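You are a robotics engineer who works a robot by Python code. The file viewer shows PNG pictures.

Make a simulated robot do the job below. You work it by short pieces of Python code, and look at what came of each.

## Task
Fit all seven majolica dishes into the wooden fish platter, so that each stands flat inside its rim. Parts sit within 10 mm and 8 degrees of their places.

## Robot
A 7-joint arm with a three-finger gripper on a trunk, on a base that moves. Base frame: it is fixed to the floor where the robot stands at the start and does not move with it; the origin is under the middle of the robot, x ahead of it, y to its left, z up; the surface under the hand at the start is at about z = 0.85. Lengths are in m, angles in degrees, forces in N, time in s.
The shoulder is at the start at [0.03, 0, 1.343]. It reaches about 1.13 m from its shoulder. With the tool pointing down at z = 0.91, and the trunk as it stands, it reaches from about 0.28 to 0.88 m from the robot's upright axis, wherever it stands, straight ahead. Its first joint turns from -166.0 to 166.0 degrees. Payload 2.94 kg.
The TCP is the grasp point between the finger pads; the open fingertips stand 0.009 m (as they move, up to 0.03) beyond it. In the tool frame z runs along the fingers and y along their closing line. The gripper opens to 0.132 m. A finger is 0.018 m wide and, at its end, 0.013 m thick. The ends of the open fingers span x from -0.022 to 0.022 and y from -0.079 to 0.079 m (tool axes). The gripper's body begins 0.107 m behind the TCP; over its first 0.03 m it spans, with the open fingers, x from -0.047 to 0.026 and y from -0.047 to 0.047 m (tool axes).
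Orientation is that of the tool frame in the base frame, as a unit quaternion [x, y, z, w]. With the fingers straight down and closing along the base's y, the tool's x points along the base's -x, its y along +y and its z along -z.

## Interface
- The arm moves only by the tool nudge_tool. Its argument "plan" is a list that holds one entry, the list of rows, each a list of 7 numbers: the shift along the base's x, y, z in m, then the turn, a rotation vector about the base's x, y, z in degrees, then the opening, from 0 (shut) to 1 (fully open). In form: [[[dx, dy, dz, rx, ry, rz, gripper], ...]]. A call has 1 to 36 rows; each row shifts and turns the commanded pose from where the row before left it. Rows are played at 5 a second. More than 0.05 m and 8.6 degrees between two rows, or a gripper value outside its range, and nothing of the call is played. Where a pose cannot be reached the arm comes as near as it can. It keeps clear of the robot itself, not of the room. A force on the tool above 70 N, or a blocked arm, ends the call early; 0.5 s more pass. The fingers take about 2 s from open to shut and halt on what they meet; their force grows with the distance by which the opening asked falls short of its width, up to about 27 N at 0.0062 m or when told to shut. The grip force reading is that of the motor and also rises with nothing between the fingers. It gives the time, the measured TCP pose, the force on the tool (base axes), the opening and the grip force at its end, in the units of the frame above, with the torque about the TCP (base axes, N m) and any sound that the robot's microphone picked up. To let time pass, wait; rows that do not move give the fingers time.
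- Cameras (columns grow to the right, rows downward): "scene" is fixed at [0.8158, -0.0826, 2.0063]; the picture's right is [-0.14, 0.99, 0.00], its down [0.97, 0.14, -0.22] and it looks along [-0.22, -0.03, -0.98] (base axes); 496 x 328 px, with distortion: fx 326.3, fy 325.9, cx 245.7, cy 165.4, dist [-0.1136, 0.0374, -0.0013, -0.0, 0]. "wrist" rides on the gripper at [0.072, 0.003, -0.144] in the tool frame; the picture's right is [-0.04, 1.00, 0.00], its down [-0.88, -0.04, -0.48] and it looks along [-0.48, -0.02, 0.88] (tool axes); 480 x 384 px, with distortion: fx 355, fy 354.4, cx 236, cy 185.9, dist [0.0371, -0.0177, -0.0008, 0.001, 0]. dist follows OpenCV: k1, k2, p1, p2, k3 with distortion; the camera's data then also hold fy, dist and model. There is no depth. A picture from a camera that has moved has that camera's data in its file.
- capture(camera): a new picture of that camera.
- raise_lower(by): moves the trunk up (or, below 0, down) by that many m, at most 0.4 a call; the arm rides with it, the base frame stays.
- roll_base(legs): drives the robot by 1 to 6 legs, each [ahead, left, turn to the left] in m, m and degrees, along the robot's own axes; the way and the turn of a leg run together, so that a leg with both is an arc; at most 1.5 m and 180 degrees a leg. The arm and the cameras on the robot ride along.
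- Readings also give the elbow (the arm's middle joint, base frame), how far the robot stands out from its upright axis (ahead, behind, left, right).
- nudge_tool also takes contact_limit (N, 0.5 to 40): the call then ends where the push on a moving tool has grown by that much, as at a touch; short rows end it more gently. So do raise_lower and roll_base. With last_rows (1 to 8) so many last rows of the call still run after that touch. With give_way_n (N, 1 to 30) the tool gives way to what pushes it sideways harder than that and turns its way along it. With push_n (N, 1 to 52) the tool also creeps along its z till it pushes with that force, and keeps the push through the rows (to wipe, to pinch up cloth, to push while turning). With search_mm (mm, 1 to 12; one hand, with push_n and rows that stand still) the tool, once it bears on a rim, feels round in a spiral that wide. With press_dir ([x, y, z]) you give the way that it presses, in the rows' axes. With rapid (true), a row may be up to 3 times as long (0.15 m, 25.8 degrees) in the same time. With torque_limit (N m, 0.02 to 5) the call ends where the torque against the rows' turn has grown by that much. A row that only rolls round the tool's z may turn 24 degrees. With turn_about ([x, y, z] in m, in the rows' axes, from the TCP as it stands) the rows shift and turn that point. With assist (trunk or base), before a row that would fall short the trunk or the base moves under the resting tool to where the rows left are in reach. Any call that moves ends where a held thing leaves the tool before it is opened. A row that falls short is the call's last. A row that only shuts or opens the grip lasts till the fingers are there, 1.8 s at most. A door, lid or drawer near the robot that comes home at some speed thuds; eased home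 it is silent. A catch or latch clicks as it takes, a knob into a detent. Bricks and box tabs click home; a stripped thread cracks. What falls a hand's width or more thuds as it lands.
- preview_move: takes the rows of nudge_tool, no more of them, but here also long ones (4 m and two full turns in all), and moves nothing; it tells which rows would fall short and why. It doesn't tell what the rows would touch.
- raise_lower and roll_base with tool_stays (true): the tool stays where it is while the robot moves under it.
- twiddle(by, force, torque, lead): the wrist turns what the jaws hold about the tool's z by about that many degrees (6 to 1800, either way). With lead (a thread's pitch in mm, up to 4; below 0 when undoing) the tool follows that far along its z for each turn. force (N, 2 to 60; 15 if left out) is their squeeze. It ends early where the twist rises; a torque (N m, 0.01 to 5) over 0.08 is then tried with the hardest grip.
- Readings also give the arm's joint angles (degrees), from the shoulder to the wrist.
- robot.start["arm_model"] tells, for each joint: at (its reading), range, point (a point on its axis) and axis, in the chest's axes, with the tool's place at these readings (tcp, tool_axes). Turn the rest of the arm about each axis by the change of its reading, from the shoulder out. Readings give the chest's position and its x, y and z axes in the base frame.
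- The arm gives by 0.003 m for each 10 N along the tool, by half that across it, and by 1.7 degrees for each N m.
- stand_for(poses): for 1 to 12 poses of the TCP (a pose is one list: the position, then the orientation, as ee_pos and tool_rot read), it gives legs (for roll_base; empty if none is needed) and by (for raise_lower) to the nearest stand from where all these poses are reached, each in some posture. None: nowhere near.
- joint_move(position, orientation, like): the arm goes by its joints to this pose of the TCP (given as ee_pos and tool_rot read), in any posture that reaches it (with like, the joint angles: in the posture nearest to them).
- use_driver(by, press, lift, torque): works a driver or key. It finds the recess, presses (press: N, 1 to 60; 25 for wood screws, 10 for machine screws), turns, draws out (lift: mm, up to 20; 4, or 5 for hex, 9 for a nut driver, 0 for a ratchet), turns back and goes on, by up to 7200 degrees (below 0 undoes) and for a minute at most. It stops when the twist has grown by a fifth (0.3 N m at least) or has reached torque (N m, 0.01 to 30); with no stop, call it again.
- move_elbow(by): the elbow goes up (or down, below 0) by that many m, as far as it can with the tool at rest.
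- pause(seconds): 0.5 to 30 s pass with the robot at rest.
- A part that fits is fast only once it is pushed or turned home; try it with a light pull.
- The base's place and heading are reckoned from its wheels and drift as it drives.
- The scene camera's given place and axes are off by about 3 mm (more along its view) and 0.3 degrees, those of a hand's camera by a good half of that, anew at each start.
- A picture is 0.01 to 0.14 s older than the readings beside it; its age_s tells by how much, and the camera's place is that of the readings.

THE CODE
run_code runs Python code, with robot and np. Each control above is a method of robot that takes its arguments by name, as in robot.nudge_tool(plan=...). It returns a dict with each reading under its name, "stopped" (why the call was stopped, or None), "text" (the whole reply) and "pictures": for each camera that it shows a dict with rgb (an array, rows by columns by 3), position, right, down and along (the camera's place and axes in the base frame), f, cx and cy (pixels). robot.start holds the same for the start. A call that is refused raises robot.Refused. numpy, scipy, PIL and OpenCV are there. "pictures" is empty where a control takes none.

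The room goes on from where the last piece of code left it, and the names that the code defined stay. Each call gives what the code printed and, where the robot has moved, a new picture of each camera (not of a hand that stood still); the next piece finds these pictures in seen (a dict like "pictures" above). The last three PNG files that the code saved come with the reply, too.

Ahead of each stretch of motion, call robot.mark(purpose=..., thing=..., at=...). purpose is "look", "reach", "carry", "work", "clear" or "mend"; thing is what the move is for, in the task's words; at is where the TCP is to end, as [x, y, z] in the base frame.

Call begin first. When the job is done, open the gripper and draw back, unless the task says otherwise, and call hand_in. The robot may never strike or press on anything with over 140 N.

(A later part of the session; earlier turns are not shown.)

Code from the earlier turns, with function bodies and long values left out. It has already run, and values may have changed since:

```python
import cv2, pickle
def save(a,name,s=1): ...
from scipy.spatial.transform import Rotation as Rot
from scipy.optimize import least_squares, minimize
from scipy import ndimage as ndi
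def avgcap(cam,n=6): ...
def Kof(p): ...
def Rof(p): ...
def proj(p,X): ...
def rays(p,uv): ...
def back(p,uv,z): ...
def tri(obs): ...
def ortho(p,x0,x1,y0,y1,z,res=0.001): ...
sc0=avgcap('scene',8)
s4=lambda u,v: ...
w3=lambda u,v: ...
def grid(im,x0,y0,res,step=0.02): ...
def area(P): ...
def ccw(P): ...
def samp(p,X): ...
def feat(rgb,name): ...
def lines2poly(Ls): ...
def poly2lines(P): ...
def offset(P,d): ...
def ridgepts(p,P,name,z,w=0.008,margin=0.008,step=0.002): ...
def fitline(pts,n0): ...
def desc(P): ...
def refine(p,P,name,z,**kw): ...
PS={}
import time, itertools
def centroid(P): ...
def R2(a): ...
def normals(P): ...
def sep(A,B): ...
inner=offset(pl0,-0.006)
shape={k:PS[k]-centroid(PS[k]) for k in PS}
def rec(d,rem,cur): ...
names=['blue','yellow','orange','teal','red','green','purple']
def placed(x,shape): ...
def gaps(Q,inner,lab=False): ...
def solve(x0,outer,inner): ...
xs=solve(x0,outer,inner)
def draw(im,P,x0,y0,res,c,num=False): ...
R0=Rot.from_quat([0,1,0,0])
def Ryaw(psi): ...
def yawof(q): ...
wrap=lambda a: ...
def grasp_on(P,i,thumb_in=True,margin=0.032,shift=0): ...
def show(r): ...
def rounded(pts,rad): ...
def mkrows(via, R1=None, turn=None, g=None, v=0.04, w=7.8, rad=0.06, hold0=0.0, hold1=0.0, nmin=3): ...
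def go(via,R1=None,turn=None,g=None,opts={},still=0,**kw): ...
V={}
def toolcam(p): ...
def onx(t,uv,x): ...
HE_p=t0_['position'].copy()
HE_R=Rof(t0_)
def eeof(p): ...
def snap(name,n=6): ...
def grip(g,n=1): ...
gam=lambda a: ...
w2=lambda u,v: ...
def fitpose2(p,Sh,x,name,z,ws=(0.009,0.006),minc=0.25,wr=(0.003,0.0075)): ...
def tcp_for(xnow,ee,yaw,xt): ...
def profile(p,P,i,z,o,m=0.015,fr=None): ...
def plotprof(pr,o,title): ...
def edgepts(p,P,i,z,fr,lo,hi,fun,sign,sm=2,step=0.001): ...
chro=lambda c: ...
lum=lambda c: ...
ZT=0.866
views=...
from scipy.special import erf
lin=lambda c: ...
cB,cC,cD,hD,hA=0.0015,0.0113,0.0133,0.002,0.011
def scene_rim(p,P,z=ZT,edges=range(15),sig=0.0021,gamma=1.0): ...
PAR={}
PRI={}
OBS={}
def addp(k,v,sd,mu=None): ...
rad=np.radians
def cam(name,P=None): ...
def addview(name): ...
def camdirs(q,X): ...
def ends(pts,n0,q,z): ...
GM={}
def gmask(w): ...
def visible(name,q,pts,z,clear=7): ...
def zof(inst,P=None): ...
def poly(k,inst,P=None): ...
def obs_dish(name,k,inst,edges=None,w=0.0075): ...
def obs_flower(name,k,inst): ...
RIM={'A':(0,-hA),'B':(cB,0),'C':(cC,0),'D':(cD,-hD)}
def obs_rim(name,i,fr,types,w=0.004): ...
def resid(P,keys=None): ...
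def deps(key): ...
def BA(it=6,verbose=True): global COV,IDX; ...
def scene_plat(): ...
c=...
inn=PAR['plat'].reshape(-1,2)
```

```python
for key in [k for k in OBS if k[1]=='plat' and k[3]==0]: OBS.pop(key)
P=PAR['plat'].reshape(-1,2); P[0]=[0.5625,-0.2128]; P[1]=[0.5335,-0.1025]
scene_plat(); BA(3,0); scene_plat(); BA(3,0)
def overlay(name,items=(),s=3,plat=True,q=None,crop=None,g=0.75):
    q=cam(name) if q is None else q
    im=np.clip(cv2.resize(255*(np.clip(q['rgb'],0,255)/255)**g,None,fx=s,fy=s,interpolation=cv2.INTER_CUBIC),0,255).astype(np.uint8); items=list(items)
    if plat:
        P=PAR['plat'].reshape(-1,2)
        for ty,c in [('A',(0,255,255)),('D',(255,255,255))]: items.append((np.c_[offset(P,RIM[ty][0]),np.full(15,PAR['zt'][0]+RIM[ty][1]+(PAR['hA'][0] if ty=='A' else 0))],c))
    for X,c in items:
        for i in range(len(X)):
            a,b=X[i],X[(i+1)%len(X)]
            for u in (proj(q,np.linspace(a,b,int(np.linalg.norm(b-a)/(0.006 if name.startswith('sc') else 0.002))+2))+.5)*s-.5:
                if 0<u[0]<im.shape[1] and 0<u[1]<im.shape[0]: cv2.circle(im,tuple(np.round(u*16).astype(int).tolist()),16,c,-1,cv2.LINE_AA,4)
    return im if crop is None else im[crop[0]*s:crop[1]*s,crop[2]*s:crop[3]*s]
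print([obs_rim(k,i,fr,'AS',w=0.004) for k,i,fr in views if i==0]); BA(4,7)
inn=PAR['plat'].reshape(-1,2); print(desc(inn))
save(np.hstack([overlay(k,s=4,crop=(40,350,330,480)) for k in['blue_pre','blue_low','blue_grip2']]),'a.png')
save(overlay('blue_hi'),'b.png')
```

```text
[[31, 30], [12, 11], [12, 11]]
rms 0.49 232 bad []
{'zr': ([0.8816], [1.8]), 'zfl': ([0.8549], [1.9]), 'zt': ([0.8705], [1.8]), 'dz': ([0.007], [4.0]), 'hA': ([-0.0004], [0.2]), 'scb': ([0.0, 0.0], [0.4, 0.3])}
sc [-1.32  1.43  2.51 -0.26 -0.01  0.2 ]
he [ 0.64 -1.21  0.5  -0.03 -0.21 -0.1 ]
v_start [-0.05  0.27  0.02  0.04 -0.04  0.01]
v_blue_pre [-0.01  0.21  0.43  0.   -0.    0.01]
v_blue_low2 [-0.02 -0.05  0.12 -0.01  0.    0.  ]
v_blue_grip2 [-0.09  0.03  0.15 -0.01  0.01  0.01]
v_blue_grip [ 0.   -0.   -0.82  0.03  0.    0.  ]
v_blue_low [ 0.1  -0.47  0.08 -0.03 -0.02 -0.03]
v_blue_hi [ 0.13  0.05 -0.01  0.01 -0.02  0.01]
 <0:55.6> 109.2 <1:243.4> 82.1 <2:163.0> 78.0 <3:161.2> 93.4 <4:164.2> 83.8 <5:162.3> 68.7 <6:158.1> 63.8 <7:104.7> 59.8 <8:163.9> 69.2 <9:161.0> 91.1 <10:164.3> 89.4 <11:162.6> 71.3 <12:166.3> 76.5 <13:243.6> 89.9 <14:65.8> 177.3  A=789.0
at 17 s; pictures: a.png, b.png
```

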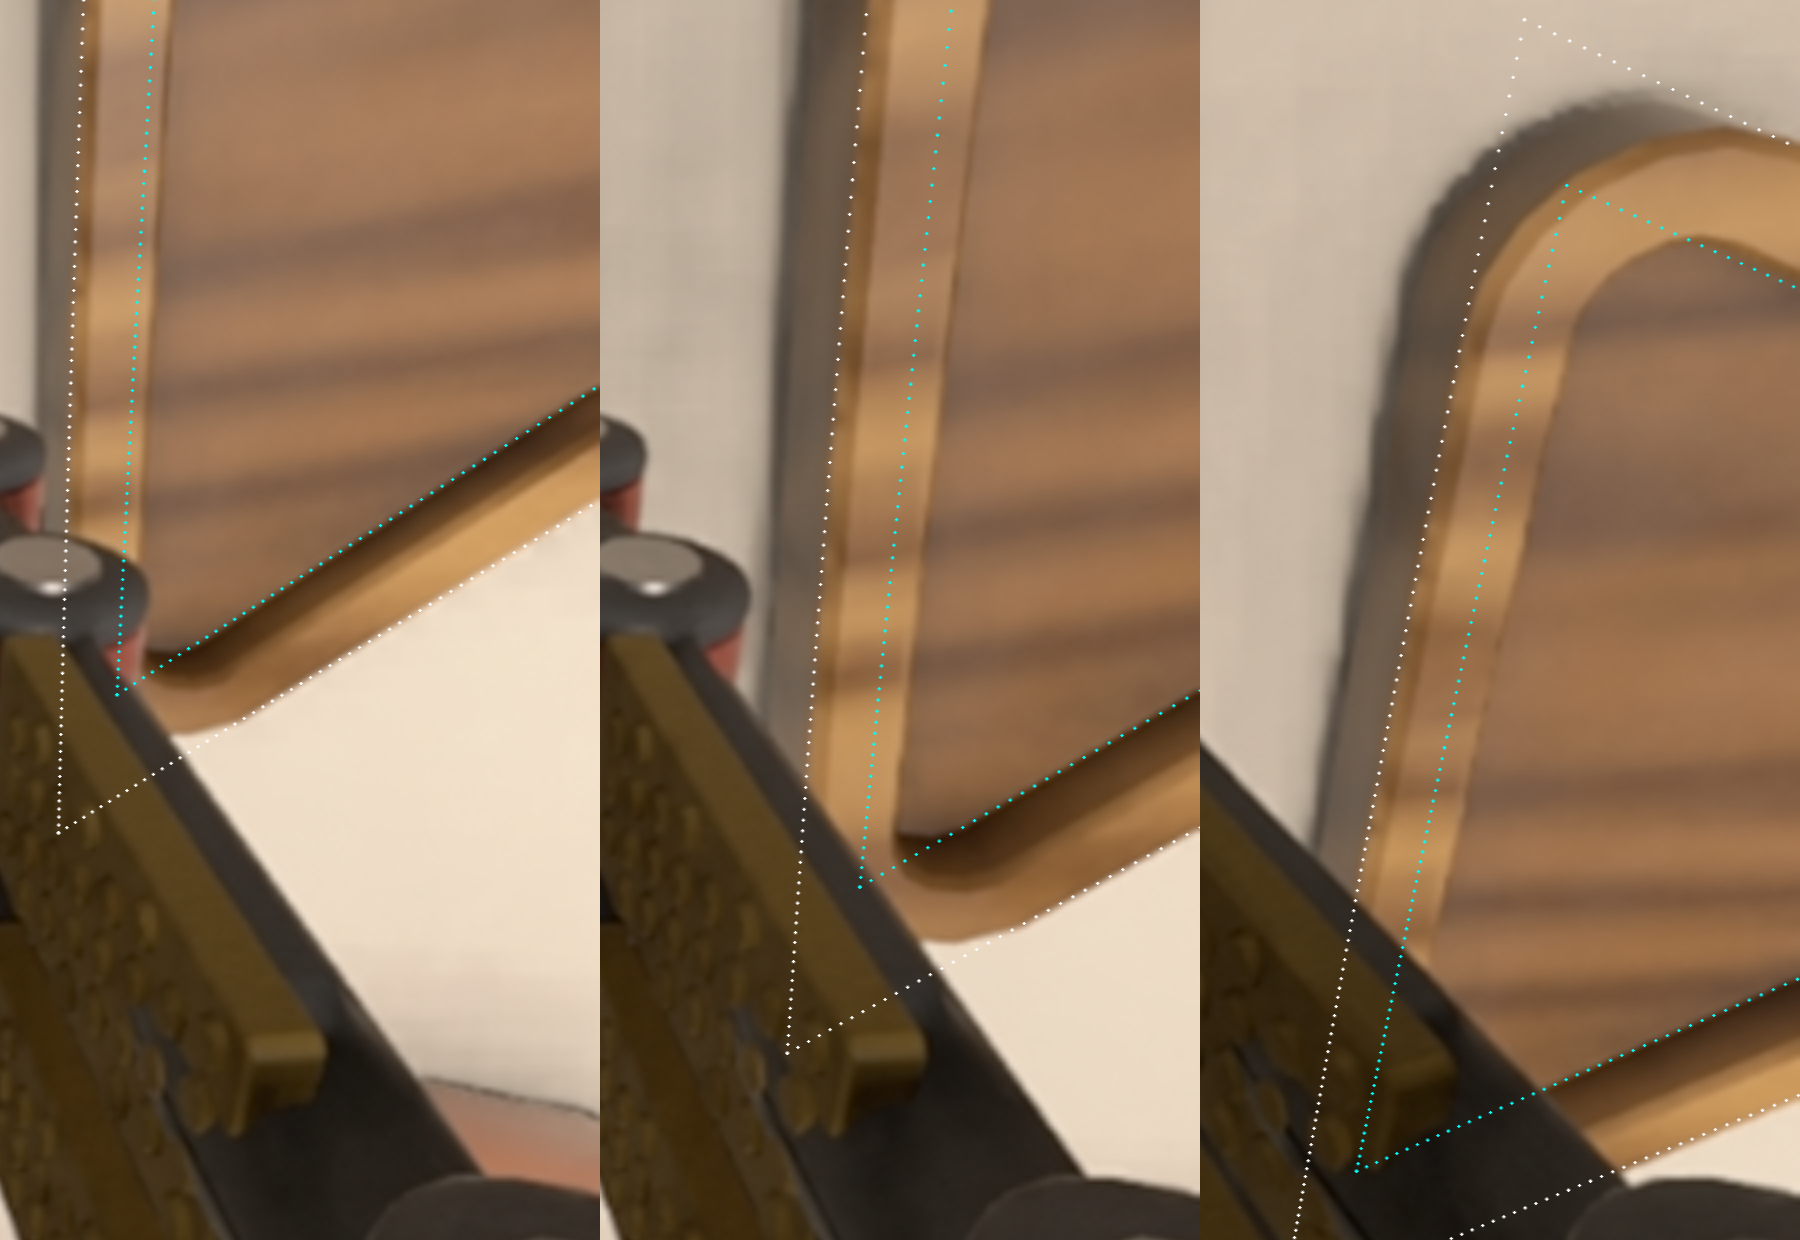

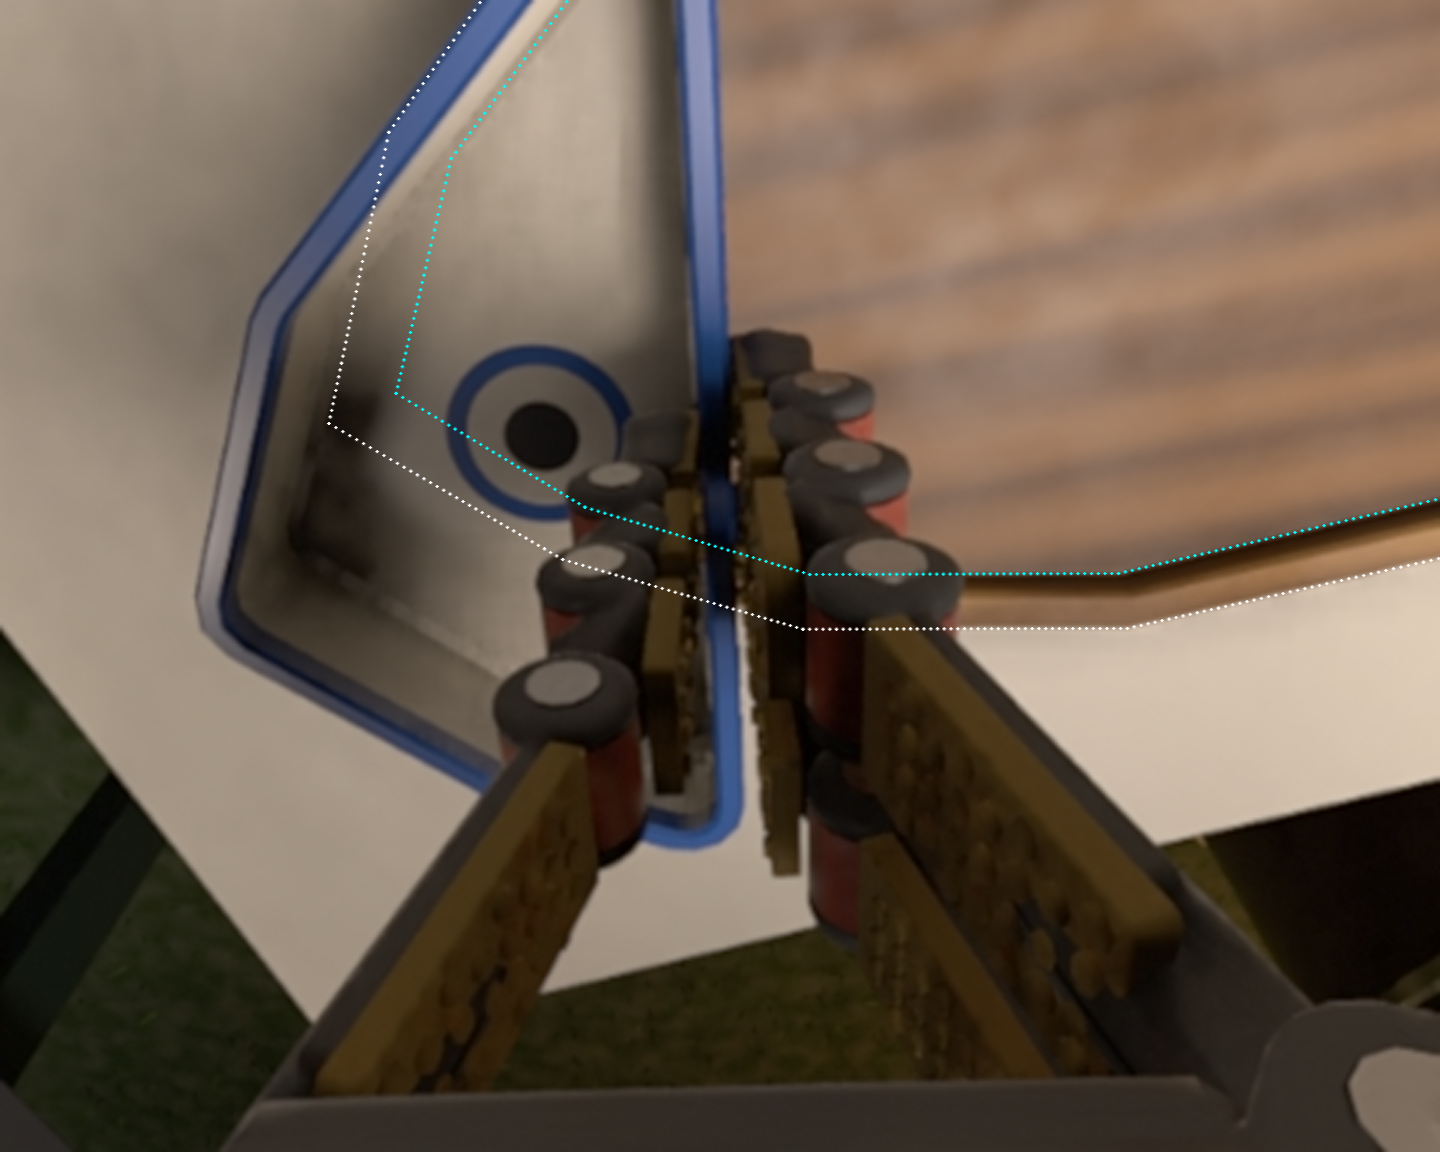

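```python
HW=0.0023; RC=0.0065
def shp(k): return PAR['sh_'+k].reshape(-1,2)
def core(k): return offset(shp(k),HW-RC)
def put(Sh,x): return Sh@R2(x[0]).T+x[1:]
def gaplist(X,cores=None):
    inn=PAR['plat'].reshape(-1,2); n,d=normals(inn); cores=cores or {k:core(k) for k in X}; Q={k:put(cores[k],X[k]) for k in X}; out=[]
    for k in X:
        for j in ([0,13,14] if k=='purple' else range(1,13)):
            v=np.sort(d[j]-Q[k]@n[j])-RC; out+=[((k,j),v[0]),((k,j),v[1])]
    for a,b in itertools.combinations(list(X),2):
        s=sep(Q[a],Q[b])-2*RC; out.append(((a,b),s))
    for a,i,b,j in PAIRS:
        if a in X and b in X:
            A0,A1=Q[a][i],Q[a][(i+1)%len(Q[a])]; B0,B1=Q[b][j],Q[b][(j+1)%len(Q[b])]; t=(A1-A0)/np.linalg.norm(A1-A0); nn=np.array([t[1],-t[0]])
            s0,s1=max(A0@t,B1@t),min(A1@t,B0@t)
            for s in(s0,s1): out.append(((a,b,'e'),np.interp(s,[B1@t,B0@t],[B1@nn,B0@nn])-A0@nn-2*RC))
    return out
PAIRS=[('blue',1,'green',0),('blue',1,'yellow',2),('green',3,'yellow',3),('green',2,'orange',3),('yellow',4,'teal',4),('teal',0,'orange',2),('red',3,'teal',1),('red',3,'orange',1),('red',1,'purple',0)]
def layout(X,free,extra={},sc=0.001):
    cores={k:core(k) for k in X}; X=dict(X)
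    def f(x):
        for i,k in enumerate(free): X[k]=x[3*i:3*i+3]
        return np.exp(-np.maximum(-0.02,np.array([v-sum(extra.get(a,0) for a in l) for l,v in gaplist(X,cores)]))/s_)
    x=np.concatenate([X[k] for k in free])
    for s_ in (0.004,sc): x=least_squares(f,x,x_scale=[0.02,0.001,0.001]*len(free),max_nfev=40).x
    f(x); return X
def pg(X,lim=0.005,only=None):
    D={}
    for l,v in gaplist(X):
        if v<lim and(only is None or only in l): D.setdefault(l,[]).append(round(float(v*1000),1))
    print(D)
X0={k:xs[3*i:3*i+3]+[0,-0.001,-0.003] for i,k in enumerate(names)}
XE=layout(X0,names); pg(XE)
XT=layout(XE,names,{'red':0.0015}); pg(XT)
for k in names: print(k,np.round(XE[k]*[57.3,1,1],4),np.round(XT[k]*[57.3,1,1],4))
def inhand(name,k,x0,zt0,fixz=False):
    # pose of the held dish in a level frame that rides with the tool (tool yaw 0, origin at the TCP)
    p=V[name]; Rt=R0.as_matrix(); q=dict(p); Rm=HE_R@Rt.T@cv2.Rodrigues(Rt@PAR['he'][3:])[0].T
    q.update(position=Rt@(HE_p+PAR['he'][:3]),right=Rm[0],down=Rm[1],along=Rm[2],Rm=Rm); Sh=shp(k); x=np.r_[x0,zt0,0,0]
    R=ridgepts(q,put(Sh,x0),k,zt0,w=0.0075,step=0.0015); R=[r[visible(name,q,r,zt0)] for r in R]; R=[r[(r[:,3]>0.2)&(r[:,2]>0.003)&(r[:,2]<0.0085)] for r in R]
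    Ds=[np.c_[r[:,:2],np.full(len(r),zt0)]-q['position'] for r in R]; n,d=normals(Sh)
    def f(x,sdz,sdt):
        M=(Rot.from_rotvec([x[4],x[5],0])*Rot.from_rotvec([0,0,x[0]])).as_matrix(); c=(q['position']-x[1:4])@M; out=[]
        for i,D in enumerate(Ds):
            D=D@M; out.append(((c[:2]-D[:,:2]*(c[2]/D[:,2:]))@n[i]-d[i])/0.0006)
        return np.r_[np.concatenate(out),(x[3]-zt0)/sdz,x[4:]/sdt]
    a=least_squares(f,x,loss='soft_l1',f_scale=0.5,x_scale=[.02,.001,.001,.001,.02,.02],args=(1e-5,1e-4)); b=least_squares(f,x,loss='soft_l1',f_scale=0.5,x_scale=[.02,.001,.001,.001,.02,.02],args=(0.002,0.04))
    print(name,[len(r) for r in R],'flat',np.round(a.x[:4]*[57.3,1e3,1e3,1e3],2),round(a.fun.std()*.6,2),'free',np.round(b.x*[57.3,1e3,1e3,1e3,57.3,57.3],2),round(b.fun.std()*.6,2))
    return a.x[:3]
def rel(name,x):
    p=V[name]; a=rad(yawof(p['q'])); return np.r_[x[0]-a,R2(-a)@(x[1:]-p['ee'][:2])]
zh=PAR['zr'][0]-V['blue_grip2']['ee'][2]; x0_=rel('blue_grip2',PAR['po_blue2']); print(x0_*[57.3,1e3,1e3],zh)
inhand('blue_grip2','blue',x0_,zh); xh=inhand('blue_hi','blue',x0_,zh)
def tcp_goal(xh,xt): a=xt[0]-xh[0]; return xt[1:]-R2(a)@xh[1:],wrap(np.degrees(a))
print(tcp_goal(xh,XT['blue']))
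```

```text
{('blue', 4): [-0.5], ('blue', 5): [2.3, 3.3], ('blue', 6): [1.0, 2.1], ('blue', 7): [1.2, 1.9], ('blue', 8): [-0.2, 0.1], ('yellow', 3): [0.8, 2.9], ('yellow', 4): [-0.1, 1.3], ('orange', 9): [4.0], ('orange', 10): [0.0, 1.9], ('orange', 11): [1.5, 1.9], ('orange', 12): [3.6], ('teal', 2): [3.0, 3.4], ('teal', 3): [2.6, 3.2], ('red', 1): [4.2], ('red', 2): [-0.7], ('red', 11): [0.7], ('red', 12): [-0.5, 0.3], ('green', 8): [-0.2], ('green', 9): [2.1, 3.3], ('green', 10): [4.0], ('purple', 0): [1.0, 1.1], ('purple', 13): [1.0, 1.4], ('purple', 14): [0.7, 0.8], ('blue', 'yellow'): [0.2], ('blue', 'green'): [0.8], ('yellow', 'teal'): [0.3], ('yellow', 'green'): [0.3], ('orange', 'teal'): [0.7], ('orange', 'red'): [0.3], ('orange', 'green'): [0.2], ('teal', 'red'): [0.1], ('teal', 'green'): [2.0], ('red', 'purple'): [3.1], ('blue', 'green', 'e'): [0.8, 0.8], ('blue', 'yellow', 'e'): [1.2, 0.2], ('green', 'yellow', 'e'): [0.3, 0.3], ('green', 'orange', 'e'): [1.4, 0.2], ('yellow', 'teal', 'e'): [0.3, 0.3], ('teal', 'orange', 'e'): [0.7, 1.2], ('red', 'teal', 'e'): [0.1, 0.5], ('red', 'orange', 'e'): [0.3, 0.9], ('red', 'purple', 'e'): [3.3, 3.1]}
{('blue', 4): [-1.0], ('blue', 5): [2.2, 2.2], ('blue', 6): [1.0, 1.4], ('blue', 7): [0.3, 0.4], ('blue', 8): [-0.7, -0.5], ('yellow', 3): [0.2, 1.6], ('yellow', 4): [-0.7, -0.0], ('orange', 9): [2.2], ('orange', 10): [-0.5, 0.5], ('orange', 11): [1.9, 2.3], ('orange', 12): [4.8], ('teal', 2): [4.6], ('teal', 3): [4.0, 4.2], ('red', 2): [0.2], ('red', 11): [1.3], ('red', 12): [0.3, 2.0], ('green', 8): [-0.6], ('green', 9): [3.0, 3.2], ('purple', 0): [1.1, 1.1], ('purple', 13): [0.7, 1.1], ('purple', 14): [1.0, 1.0], ('blue', 'yellow'): [-0.4], ('blue', 'green'): [0.1], ('yellow', 'teal'): [-0.3], ('yellow', 'green'): [-0.2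], ('orange', 'teal'): [0.1], ('orange', 'red'): [1.2], ('orange', 'green'): [-0.4], ('teal', 'red'): [1.1], ('teal', 'green'): [1.6], ('red', 'purple'): [4.7], ('blue', 'green', 'e'): [0.2, 0.1], ('blue', 'yellow', 'e'): [0.7, -0.4], ('green', 'yellow', 'e'): [-0.2, -0.2], ('green', 'orange', 'e'): [0.4, -0.4], ('yellow', 'teal', 'e'): [-0.3, -0.3], ('teal', 'orange', 'e'): [0.1, 1.0], ('red', 'teal', 'e'): [1.1, 1.2], ('red', 'orange', 'e'): [1.2, 1.8], ('red', 'purple', 'e'): [4.7]}
blue [-179.045     0.5761    0.2349] [-178.254     0.5757    0.236 ]
yellow [-27.193    0.5961   0.1276] [-26.3445   0.597    0.1297]
orange [-7.40104e+01  4.66500e-01  6.02000e-02] [-7.33518e+01  4.66300e-01  6.24000e-02]
teal [1.104082e+02 5.615000e-01 2.520000e-02] [1.112568e+02 5.613000e-01 2.870000e-02]
red [-1.926092e+02  5.076000e-01 -5.320000e-02] [-1.919226e+02  5.085000e-01 -5.130000e-02]
green [-2.920943e+02  5.025000e-01  1.656000e-01] [-2.912457e+02  5.033000e-01  1.663000e-01]
purple [109.7604   0.4835  -0.1454] [109.7876   0.4833  -0.1452]
[ 25.19466473   0.14889302 -31.39229543] -0.010168365710227611
blue_grip2 [0, 24, 32, 32, 27] flat [ 25.14   0.25 -31.46 -10.17] 0.15 free [ 25.19   0.33 -31.43 -10.7   -1.26   0.42] 0.1
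blue_hi [0, 24, 32, 0, 23] flat [ 24.92   0.14 -31.63 -10.17] 0.58 free [ 25.01  -0.56 -31.64 -10.05   4.07  -3.22] 0.23
(array([0.56340244, 0.20690031]), np.float64(156.84364128690777))
at 17 s; pictures: none, as the robot has not moved
```

```python
_ridge_old=ridgepts
def ridgepts(p,P,name,z,w=0.008,margin=0.008,step=0.002):
    if p['rgb'].shape[0]==328: return _ridge_old(p,P,name,z,w,margin+0.003,step)
    res=[]; h=0.0002; o=np.arange(-w,w+1e-9,h); dd=o[None,:]-o[:,None]
    for i in range(len(P)):
        a,b=P[i],P[(i+1)%len(P)]; L=np.linalg.norm(b-a); t=(b-a)/L; n=np.array([t[1],-t[0]])
        def mg(j):
            u=P[j-1]-P[j%len(P)]; v=P[(j+1)%len(P)]-P[j%len(P)]
            an=np.arccos(u@v/np.linalg.norm(u)/np.linalg.norm(v)); return 0.002+(margin+0.002)/np.tan(an/2)
        ss=np.arange(mg(i),L-mg(i+1),step); XY=a+ss[:,None,None]*t+o[None,:,None]*n
        f=feat(samp(p,np.concatenate([XY,np.full(XY.shape[:2]+(1,),z)],-1)),name); g=ndi.gaussian_filter1d(f,1.5,axis=1,order=1,mode='nearest'); pts=[]
        for s,fr,gr in zip(ss,f,g):
            Sx=np.sqrt(np.maximum(gr,0))[:,None]*np.sqrt(np.maximum(-gr,0))[None,:]*((dd>0.0034)&(dd<0.008)); l,r=np.unravel_index(np.argmax(Sx),Sx.shape)
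            if l<4 or r>len(o)-5 or Sx[l,r]<=0 or gr[l]<gr[l-1:l+2].max() or gr[r]>gr[r-1:r+2].min(): continue
            pk=lambda k:o[k]+h*0.5*(gr[k-1]-gr[k+1])/(gr[k-1]-2*gr[k]+gr[k+1]+1e-12)
            ol,orr=pk(l),pk(r); pts.append(np.r_[a+s*t+(ol+orr)/2*n,orr-ol,min(fr[l:l+10].max()-fr[max(l-10,0):l].min(),fr[r-10:r].max()-fr[r:r+10].min())*1.5])
        res.append(np.array(pts).reshape(-1,4))
    return res
def outline(P,rs,off=0,m=7):
    out=[]; n,_=normals(P)
    for i in range(len(P)):
        a0=np.arctan2(n[i-1][1],n[i-1][0]); da=(np.arctan2(n[i][1],n[i][0])-a0)%(2*np.pi); b=np.array([np.cos(a0+da/2),np.sin(a0+da/2)])
        c=P[i]-b*rs[i]/np.cos(da/2); out+=[c+(rs[i]+off)*np.array([np.cos(a),np.sin(a)]) for a in np.linspace(a0,a0+da,m if da>0.6 else 2)]
    return np.array(out)
def corner_r(name,k,inst):
    q=cam(name); P=poly(k,inst); n,_=normals(P); out=[]; z=zof(inst)
    for i in range(len(P)):
        b=n[i-1]+n[i]; b/=np.linalg.norm(b); cs=b@n[i]; o=np.arange(-0.006,0.025,0.0002); X=P[i]-o[:,None]*b
        f=feat(samp(q,np.c_[X,np.full(len(o),z)]),k); f=f[:int(60+12/(cs**2))]; w=np.maximum(f-(f.max()*.6+f.min()*.4),0); cut=w@o[:len(f)]/w.sum()
        out.append((round(float(cut*1000),1),round(float(cut/(1/cs-1)*1000),1)) if cs<0.95 and visible(name,q,(P[i]-b*cut)[None],z,3)[0] else None)
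    return out
for k in names:
    for nm in ['sc0','start']: print(k,nm,corner_r(nm,k,'0') if nm=='sc0' or k not in('red','purple') else '')
print(corner_r('blue_low2','blue','1'),corner_r('blue_pre','blue','0'))
inhand('blue_grip2','blue',x0_,zh); xh=inhand('blue_hi','blue',x0_,zh)
ims=[]
for nm,k in [('start','blue'),('sc0','blue'),('sc0','red'),('sc0','purple')]:
    c=PAR['po_'+k+'0'][1:]-[0.1,0.08]; im=np.clip(ortho(cam(nm),c[0],c[0]+.2,c[1],c[1]+.17,PAR['zr'][0],0.00035),0,255).astype(np.uint8)[:570,:485].copy(); draw(im,poly(k,'0'),c[0],c[1],0.00035,(255,255,255)); ims.append(im)
save(np.hstack(ims),'a.png')
```

```text
blue sc0 [None, (8.7, 10.9), (16.5, 10.6), None, (4.7, 17.5)]
blue start [None, (7.5, 9.3), None, None, (3.5, 13.0)]
yellow sc0 [(6.8, 12.1), None, (1.1, 5.7), (9.9, 13.1), (3.5, 17.6)]
yellow start [(5.4, 9.6), None, (3.7, 19.9), (6.5, 8.5), (2.5, 12.4)]
orange sc0 [None, (4.8, 16.8), (4.3, 17.1), (6.0, 15.9), (7.2, 12.1)]
orange start [None, None, None, (4.9, 13.1), (1.2, 2.0)]
teal sc0 [(6.3, 13.5), (7.5, 11.3), (3.0, 16.5), None, (3.8, 13.0)]
teal start [(4.9, 10.6), (6.1, 9.2), (1.9, 10.4), None, (3.8, 12.9)]
red sc0 [(10.1, 11.4), (1.8, 13.9), (1.8, 14.1), (17.6, 11.3)]
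red start 
green sc0 [(3.3, 15.6), (4.7, 12.8), (6.4, 14.7), (8.3, 10.2)]
green start [(2.5, 12.0), (5.9, 15.8), (5.4, 12.3), (7.2, 8.8)]
purple sc0 [(3.1, 19.3), (3.1, 19.4), (10.0, 12.0), (12.4, 10.8)]
purple start 
[None, (6.8, 8.6), None, None, (2.4, 9.1)] [None, (7.1, 8.8), None, None, (2.7, 10.0)]
blue_grip2 [0, 24, 31, 31, 26] flat [ 2.520e+01  3.000e-02 -3.135e+01 -1.017e+01] 0.32 free [ 25.21   0.25 -31.45 -11.5   -2.18   0.41] 0.25
blue_hi [0, 24, 31, 31, 26] flat [ 25.31   0.42 -31.43 -10.17] 0.84 free [ 24.9   -0.11 -31.63  -8.49   4.29  -1.57] 0.58
at 17 s; pictures: a.png
```

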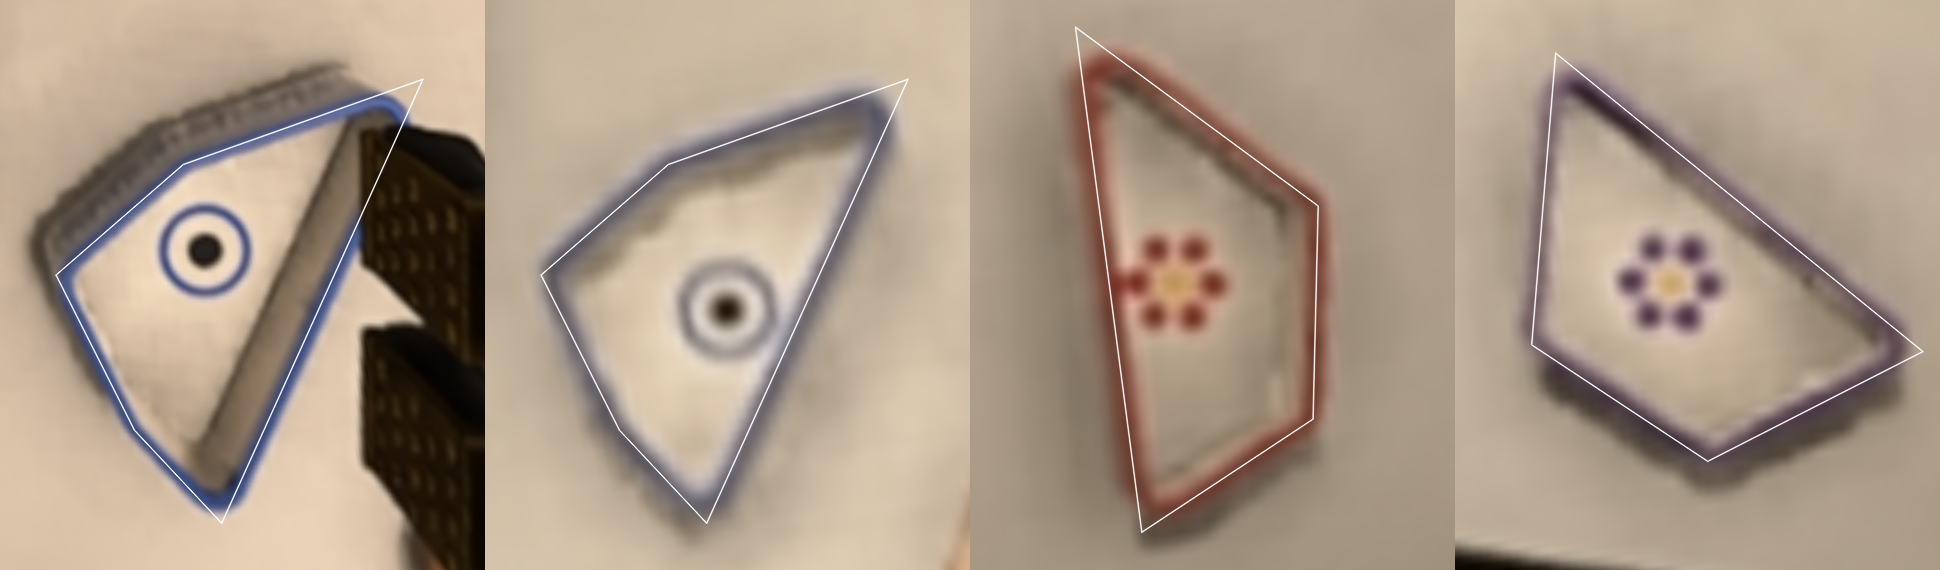

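```python
RC=0.0107
XE=layout(XE,names); pg(XE)
q=cam('blue_grip2'); q2=dict(q); q2['rgb']=V['blue_hi']['rgb']; P=poly('blue','2'); o=np.arange(-0.010,0.0101,0.0001); ims=[]; n,d=normals(P)
for qq in (q,q2):
    for i,fr in [(1,(0.62,0.72)),(2,(0.5,0.9)),(3,(0.15,0.8)),(4,(0.2,0.7))]:
        tn=(d[i]-q['position'][:2]@n[i])/(q['position'][2]-PAR['zr'][0])
        ims.append(cv2.resize(plotprof(profile(qq,P,i,PAR['zr'][0],o,fr=fr)[0].mean(0)*1.2,o,'edge %d tan %.2f'%(i,tn)),(480,400)))
save(np.vstack([np.hstack(ims[:4]),np.hstack(ims[4:])]),'a.png')
```

```text
{('blue', 4): [0.8], ('blue', 5): [1.6, 1.7], ('blue', 6): [1.0, 1.4], ('blue', 7): [1.9, 2.0], ('blue', 8): [0.9, 1.1], ('yellow', 3): [1.1, 2.7], ('yellow', 4): [0.4, 1.4], ('orange', 10): [0.5, 1.7], ('orange', 11): [1.8, 1.9], ('orange', 12): [4.2], ('teal', 2): [1.9, 2.5], ('teal', 3): [2.0, 2.3], ('red', 1): [2.2, 2.7], ('red', 2): [0.1], ('red', 11): [3.4], ('red', 12): [0.1, 1.1], ('green', 8): [0.3], ('green', 9): [1.8, 2.3], ('green', 10): [4.4], ('purple', 0): [1.0, 1.0], ('purple', 13): [1.0, 1.3], ('purple', 14): [0.8, 0.9], ('blue', 'yellow'): [1.2], ('blue', 'green'): [1.3], ('yellow', 'teal'): [1.1], ('yellow', 'green'): [0.8], ('orange', 'teal'): [1.1], ('orange', 'red'): [0.9], ('orange', 'green'): [0.7], ('teal', 'red'): [0.9], ('teal', 'green'): [2.2], ('red', 'purple'): [1.6], ('blue', 'green', 'e'): [1.3, 1.6], ('blue', 'yellow', 'e'): [1.5, 1.2], ('green', 'yellow', 'e'): [0.8, 0.8], ('green', 'orange', 'e'): [1.8, 0.7], ('yellow', 'teal', 'e'): [1.1, 1.1], ('teal', 'orange', 'e'): [1.1, 1.5], ('red', 'teal', 'e'): [0.9, 1.1], ('red', 'orange', 'e'): [0.9, 1.3], ('red', 'purple', 'e'): [1.6, 1.7]}
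at 17 s; pictures: a.png
```

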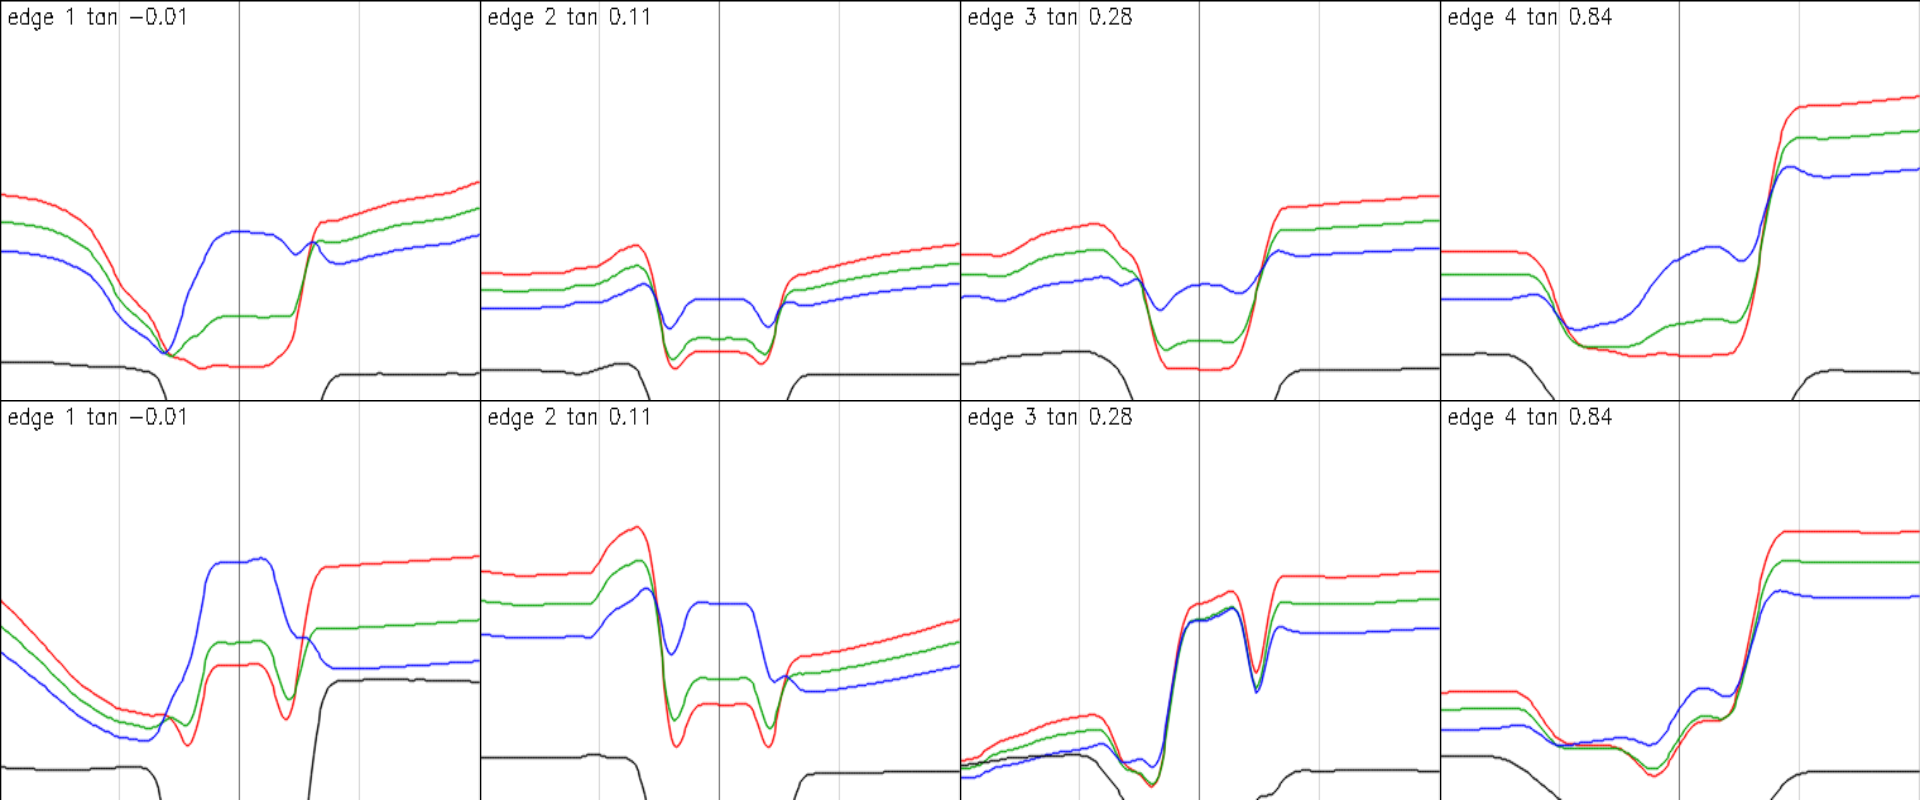

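```python
SUP={'blue':[1,0,0],'teal':[1,0,0],'green':[.6,0,.4],'yellow':[0,0,1],'orange':[0,.2,.8],'red':[0,.6,.4],'purple':[.2,.8,0]}
def ridgepts(p,P,name,z,w=0.008,margin=0.008,step=0.002):
    if p['rgb'].shape[0]==328: return _ridge_old(p,P,name,z,w,margin+0.003,step)
    res=[]; h=0.0002
    for i in range(len(P)):
        a,b=P[i],P[(i+1)%len(P)]; L=np.linalg.norm(b-a); t=(b-a)/L; n=np.array([t[1],-t[0]])
        tn=abs((a-p['position'][:2])@n/(p['position'][2]-z)); W=0.0049+0.004*tn; o=np.arange(-w-0.002*tn,w+0.002*tn,h); dd=o[None,:]-o[:,None]
        def mg(j):
            u=P[j-1]-P[j%len(P)]; v=P[(j+1)%len(P)]-P[j%len(P)]
            an=np.arccos(u@v/np.linalg.norm(u)/np.linalg.norm(v)); return 0.002+(margin+0.002)/np.tan(an/2)
        ss=np.arange(mg(i),L-mg(i+1),step); XY=a+ss[:,None,None]*t+o[None,:,None]*n
        c=ndi.gaussian_filter1d(samp(p,np.concatenate([XY,np.full(XY.shape[:2]+(1,),z)],-1)),0.8,axis=0,mode='nearest')
        f=feat(c,name); u=-np.sqrt(np.maximum(c@np.array(SUP[name]),0)+10); g=ndi.gaussian_filter1d(u,1.5,axis=1,order=1,mode='nearest'); pts=[]
        prior=np.exp(-0.5*((dd-W)/(0.0006+0.0008*tn))**2)*(dd>0.003)
        for s,fr,gr in zip(ss,f,g):
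            cs=np.cumsum(fr-np.percentile(fr,15)); ins=np.maximum((cs[None,:]-cs[:,None])/np.maximum(dd/h,1),0)
            Sx=np.sqrt(np.maximum(gr,0))[:,None]*np.sqrt(np.maximum(-gr,0))[None,:]*prior*ins; l,r=np.unravel_index(np.argmax(Sx),Sx.shape)
            if l<5 or r>len(o)-6 or Sx[l,r]<=0: continue
            l+=np.argmax(gr[l-3:l+4])-3; r+=np.argmin(gr[r-3:r+4])-3
            if gr[l]<gr[l-1:l+2].max() or gr[r]>gr[r-1:r+2].min() or min(gr[l],-gr[r])<0.08 or prior[l,r]<0.15: continue
            pk=lambda k:o[k]+h*0.5*(gr[k-1]-gr[k+1])/(gr[k-1]-2*gr[k]+gr[k+1]+1e-12)
            ol,orr=pk(l),pk(r); pts.append(np.r_[a+s*t+(ol+orr)/2*n,orr-ol-0.004*tn,ins[l,r]*1.5])
        res.append(np.array(pts).reshape(-1,4))
    return res
DV=[('start',k,'0') for k in ['green','blue','yellow','teal','orange']]+[('blue_pre','blue','0'),('blue_low2','blue','1'),('blue_grip2','blue','2'),('blue_grip','blue','3')]+[('sc0',k,'0') for k in names]
for rep in range(2):
    c=[obs_dish(*a) for a in DV]; BA(4,7 if rep else 0)
print(c)
for k in names: print(k,desc(poly(k,'0')))
zh=PAR['zr'][0]-V['blue_grip2']['ee'][2]; x0_=rel('blue_grip2',PAR['po_blue2'])
xh0=inhand('blue_grip2','blue',x0_,zh); xh=inhand('blue_hi','blue',x0_,zh)
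XE=layout(XE,names); pg(XE)
XT=layout(XE,names,{'red':0.0008}); pg(XT,only='blue')
print(tcp_goal(xh0,XE['blue']),tcp_goal(xh0,XT['blue']))
```

```text
rms 0.57 212 bad [(('start', 'green', '0', 1), [-0.3, -2.0])]
{'zr': ([0.8802], [1.9]), 'zfl': ([0.8539], [1.9]), 'zt': ([0.87], [1.8]), 'dz': ([0.007], [4.0]), 'hA': ([-0.0004], [0.2]), 'scb': ([0.0, 0.0001], [0.4, 0.3])}
sc [-0.93  1.    2.37 -0.22 -0.01  0.22]
he [ 0.66 -1.02  0.4   0.01 -0.17 -0.13]
v_start [-0.14  0.27 -0.04  0.04 -0.04  0.03]
v_blue_pre [ 0.09  0.21  0.25  0.01 -0.01 -0.  ]
v_blue_low2 [ 0.   -0.   -0.41  0.02  0.01  0.  ]
v_blue_grip2 [-0.1  -0.    0.13 -0.02  0.02  0.  ]
v_blue_grip [-0.   -0.    0.01  0.   -0.    0.  ]
v_blue_low [ 0.07 -0.5   0.04 -0.03 -0.01 -0.03]
v_blue_hi [ 0.12  0.07 -0.01  0.02 -0.02  0.01]
[[3, 27, 45, 56], [6, 13, 29, 7, 32], [8, 17, 41, 50, 44], [58, 0, 0, 1, 61], [1, 0, 32, 5, 0], [0, 82, 32, 30, 12], [5, 63, 31, 22, 14], [0, 17, 32, 2, 27], [3, 29, 0, 22, 32], [16, 83, 39, 29, 31], [25, 32, 53, 58, 50], [38, 22, 66, 46, 40], [58, 59, 25, 10, 60], [30, 40, 48, 87], [27, 51, 53, 56], [39, 39, 83, 48]]
blue  <0:162.4> 45.3 <1:68.0> 170.3 <2:46.1> 89.5 <3:158.4> 58.0 <4:105.1> 60.4  A=89.1
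yellow  <0:79.7> 56.1 <1:162.3> 59.3 <2:116.2> 105.3 <3:68.6> 113.4 <4:113.3> 98.3  A=113.5
orange  <0:160.8> 71.4 <1:102.1> 53.8 <2:105.6> 121.4 <3:92.6> 96.5 <4:79.0> 77.8  A=107.2
teal  <0:85.9> 116.8 <1:73.6> 112.9 <2:116.1> 48.2 <3:164.5> 29.6 <4:99.9> 113.8  A=109.0
red  <0:64.0> 72.0 <1:125.0> 74.5 <2:125.1> 106.4 <3:45.9> 179.2  A=90.4
green  <0:112.3> 61.3 <1:93.8> 101.0 <2:87.4> 110.2 <3:66.5> 111.4  A=87.2
purple  <0:118.9> 74.0 <1:119.4> 84.7 <2:66.1> 166.1 <3:55.5> 102.7  A=97.6
blue_grip2 [0, 20, 32, 2, 27] flat [ 24.98   0.31 -31.91 -11.54] 0.1 free [ 25.01   0.24 -31.89 -11.78  -0.18  -0.29] 0.09
blue_hi [0, 25, 32, 30, 27] flat [ 25.28  -0.05 -31.38 -11.54] 0.11 free [ 25.35  -0.42 -31.3  -11.85  -0.    -1.13] 0.07
{('blue', 4): [0.7], ('blue', 5): [1.4, 1.6], ('blue', 6): [0.9, 1.0], ('blue', 7): [1.5, 2.0], ('blue', 8): [0.6, 1.2], ('yellow', 3): [0.9, 2.2], ('yellow', 4): [0.7, 0.9], ('orange', 10): [0.4, 1.8], ('orange', 11): [1.7, 2.4], ('orange', 12): [4.6], ('teal', 2): [1.4, 2.3], ('teal', 3): [1.1, 1.9], ('red', 1): [2.2, 2.7], ('red', 2): [0.0], ('red', 11): [3.4], ('red', 12): [0.0, 2.0], ('green', 8): [0.3], ('green', 9): [1.5, 2.4], ('green', 10): [4.0], ('purple', 0): [0.8, 0.9], ('purple', 13): [0.8, 1.1], ('purple', 14): [0.7, 0.7], ('blue', 'yellow'): [1.0], ('blue', 'green'): [1.1], ('yellow', 'teal'): [1.0], ('yellow', 'green'): [0.8], ('orange', 'teal'): [1.0], ('orange', 'red'): [0.7], ('orange', 'green'): [0.6], ('teal', 'red'): [0.9], ('teal', 'green'): [2.1], ('red', 'purple'): [1.4], ('blue', 'green', 'e'): [1.1, 1.6], ('blue', 'yellow', 'e'): [1.1, 1.0], ('green', 'yellow', 'e'): [0.8, 0.9], ('green', 'orange', 'e'): [2.5, 0.6], ('yellow', 'teal', 'e'): [1.0, 1.0], ('teal', 'orange', 'e'): [1.0, 1.4], ('red', 'teal', 'e'): [0.9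, 1.2], ('red', 'orange', 'e'): [0.7, 1.5], ('red', 'purple', 'e'): [1.4, 2.4]}
{('blue', 4): [0.4], ('blue', 5): [0.7, 1.3], ('blue', 6): [0.4, 0.6], ('blue', 7): [1.1, 1.2], ('blue', 8): [0.2, 0.9], ('blue', 'yellow'): [0.6], ('blue', 'green'): [0.8], ('blue', 'green', 'e'): [0.8, 1.4], ('blue', 'yellow', 'e'): [0.6, 0.6]}
(array([0.56468789, 0.20589433]), np.float64(157.0111170929091)) (array([0.5648597 , 0.20653795]), np.float64(157.32221714280354))
at 17 s; pictures: none, as the robot has not moved
```

```python
h,psi2=tcp_goal(xh,XE['blue']); h1=h+0.006*np.array([-0.4,-0.92])
r=go([[*h1,0.945],[*h1,0.906]],Ryaw(psi2),v=0.022)
p=snap('blue_in'); save(overlay('blue_in'),'a.png')
```

```text
cmd [0.562  0.2011 0.906 ] yaw 156.72 6 rows
t 18.2 pos [0.5612, 0.2011, 0.908] yaw 156.93 lean [0.02 0.11] F [-0.5, 0.7, -2.9] T [-0.05, 0.06, -0.02] w 0.0047 25.7 j [-20.6, 37.1, 36.9, 82.8, 0.3, 22.8, -136.6] stop None
rest [0.563  0.2033 0.9059] yaw 156.83 [-0.06 -0.03]
at 18 s; pictures: scene, wrist, a.png
```

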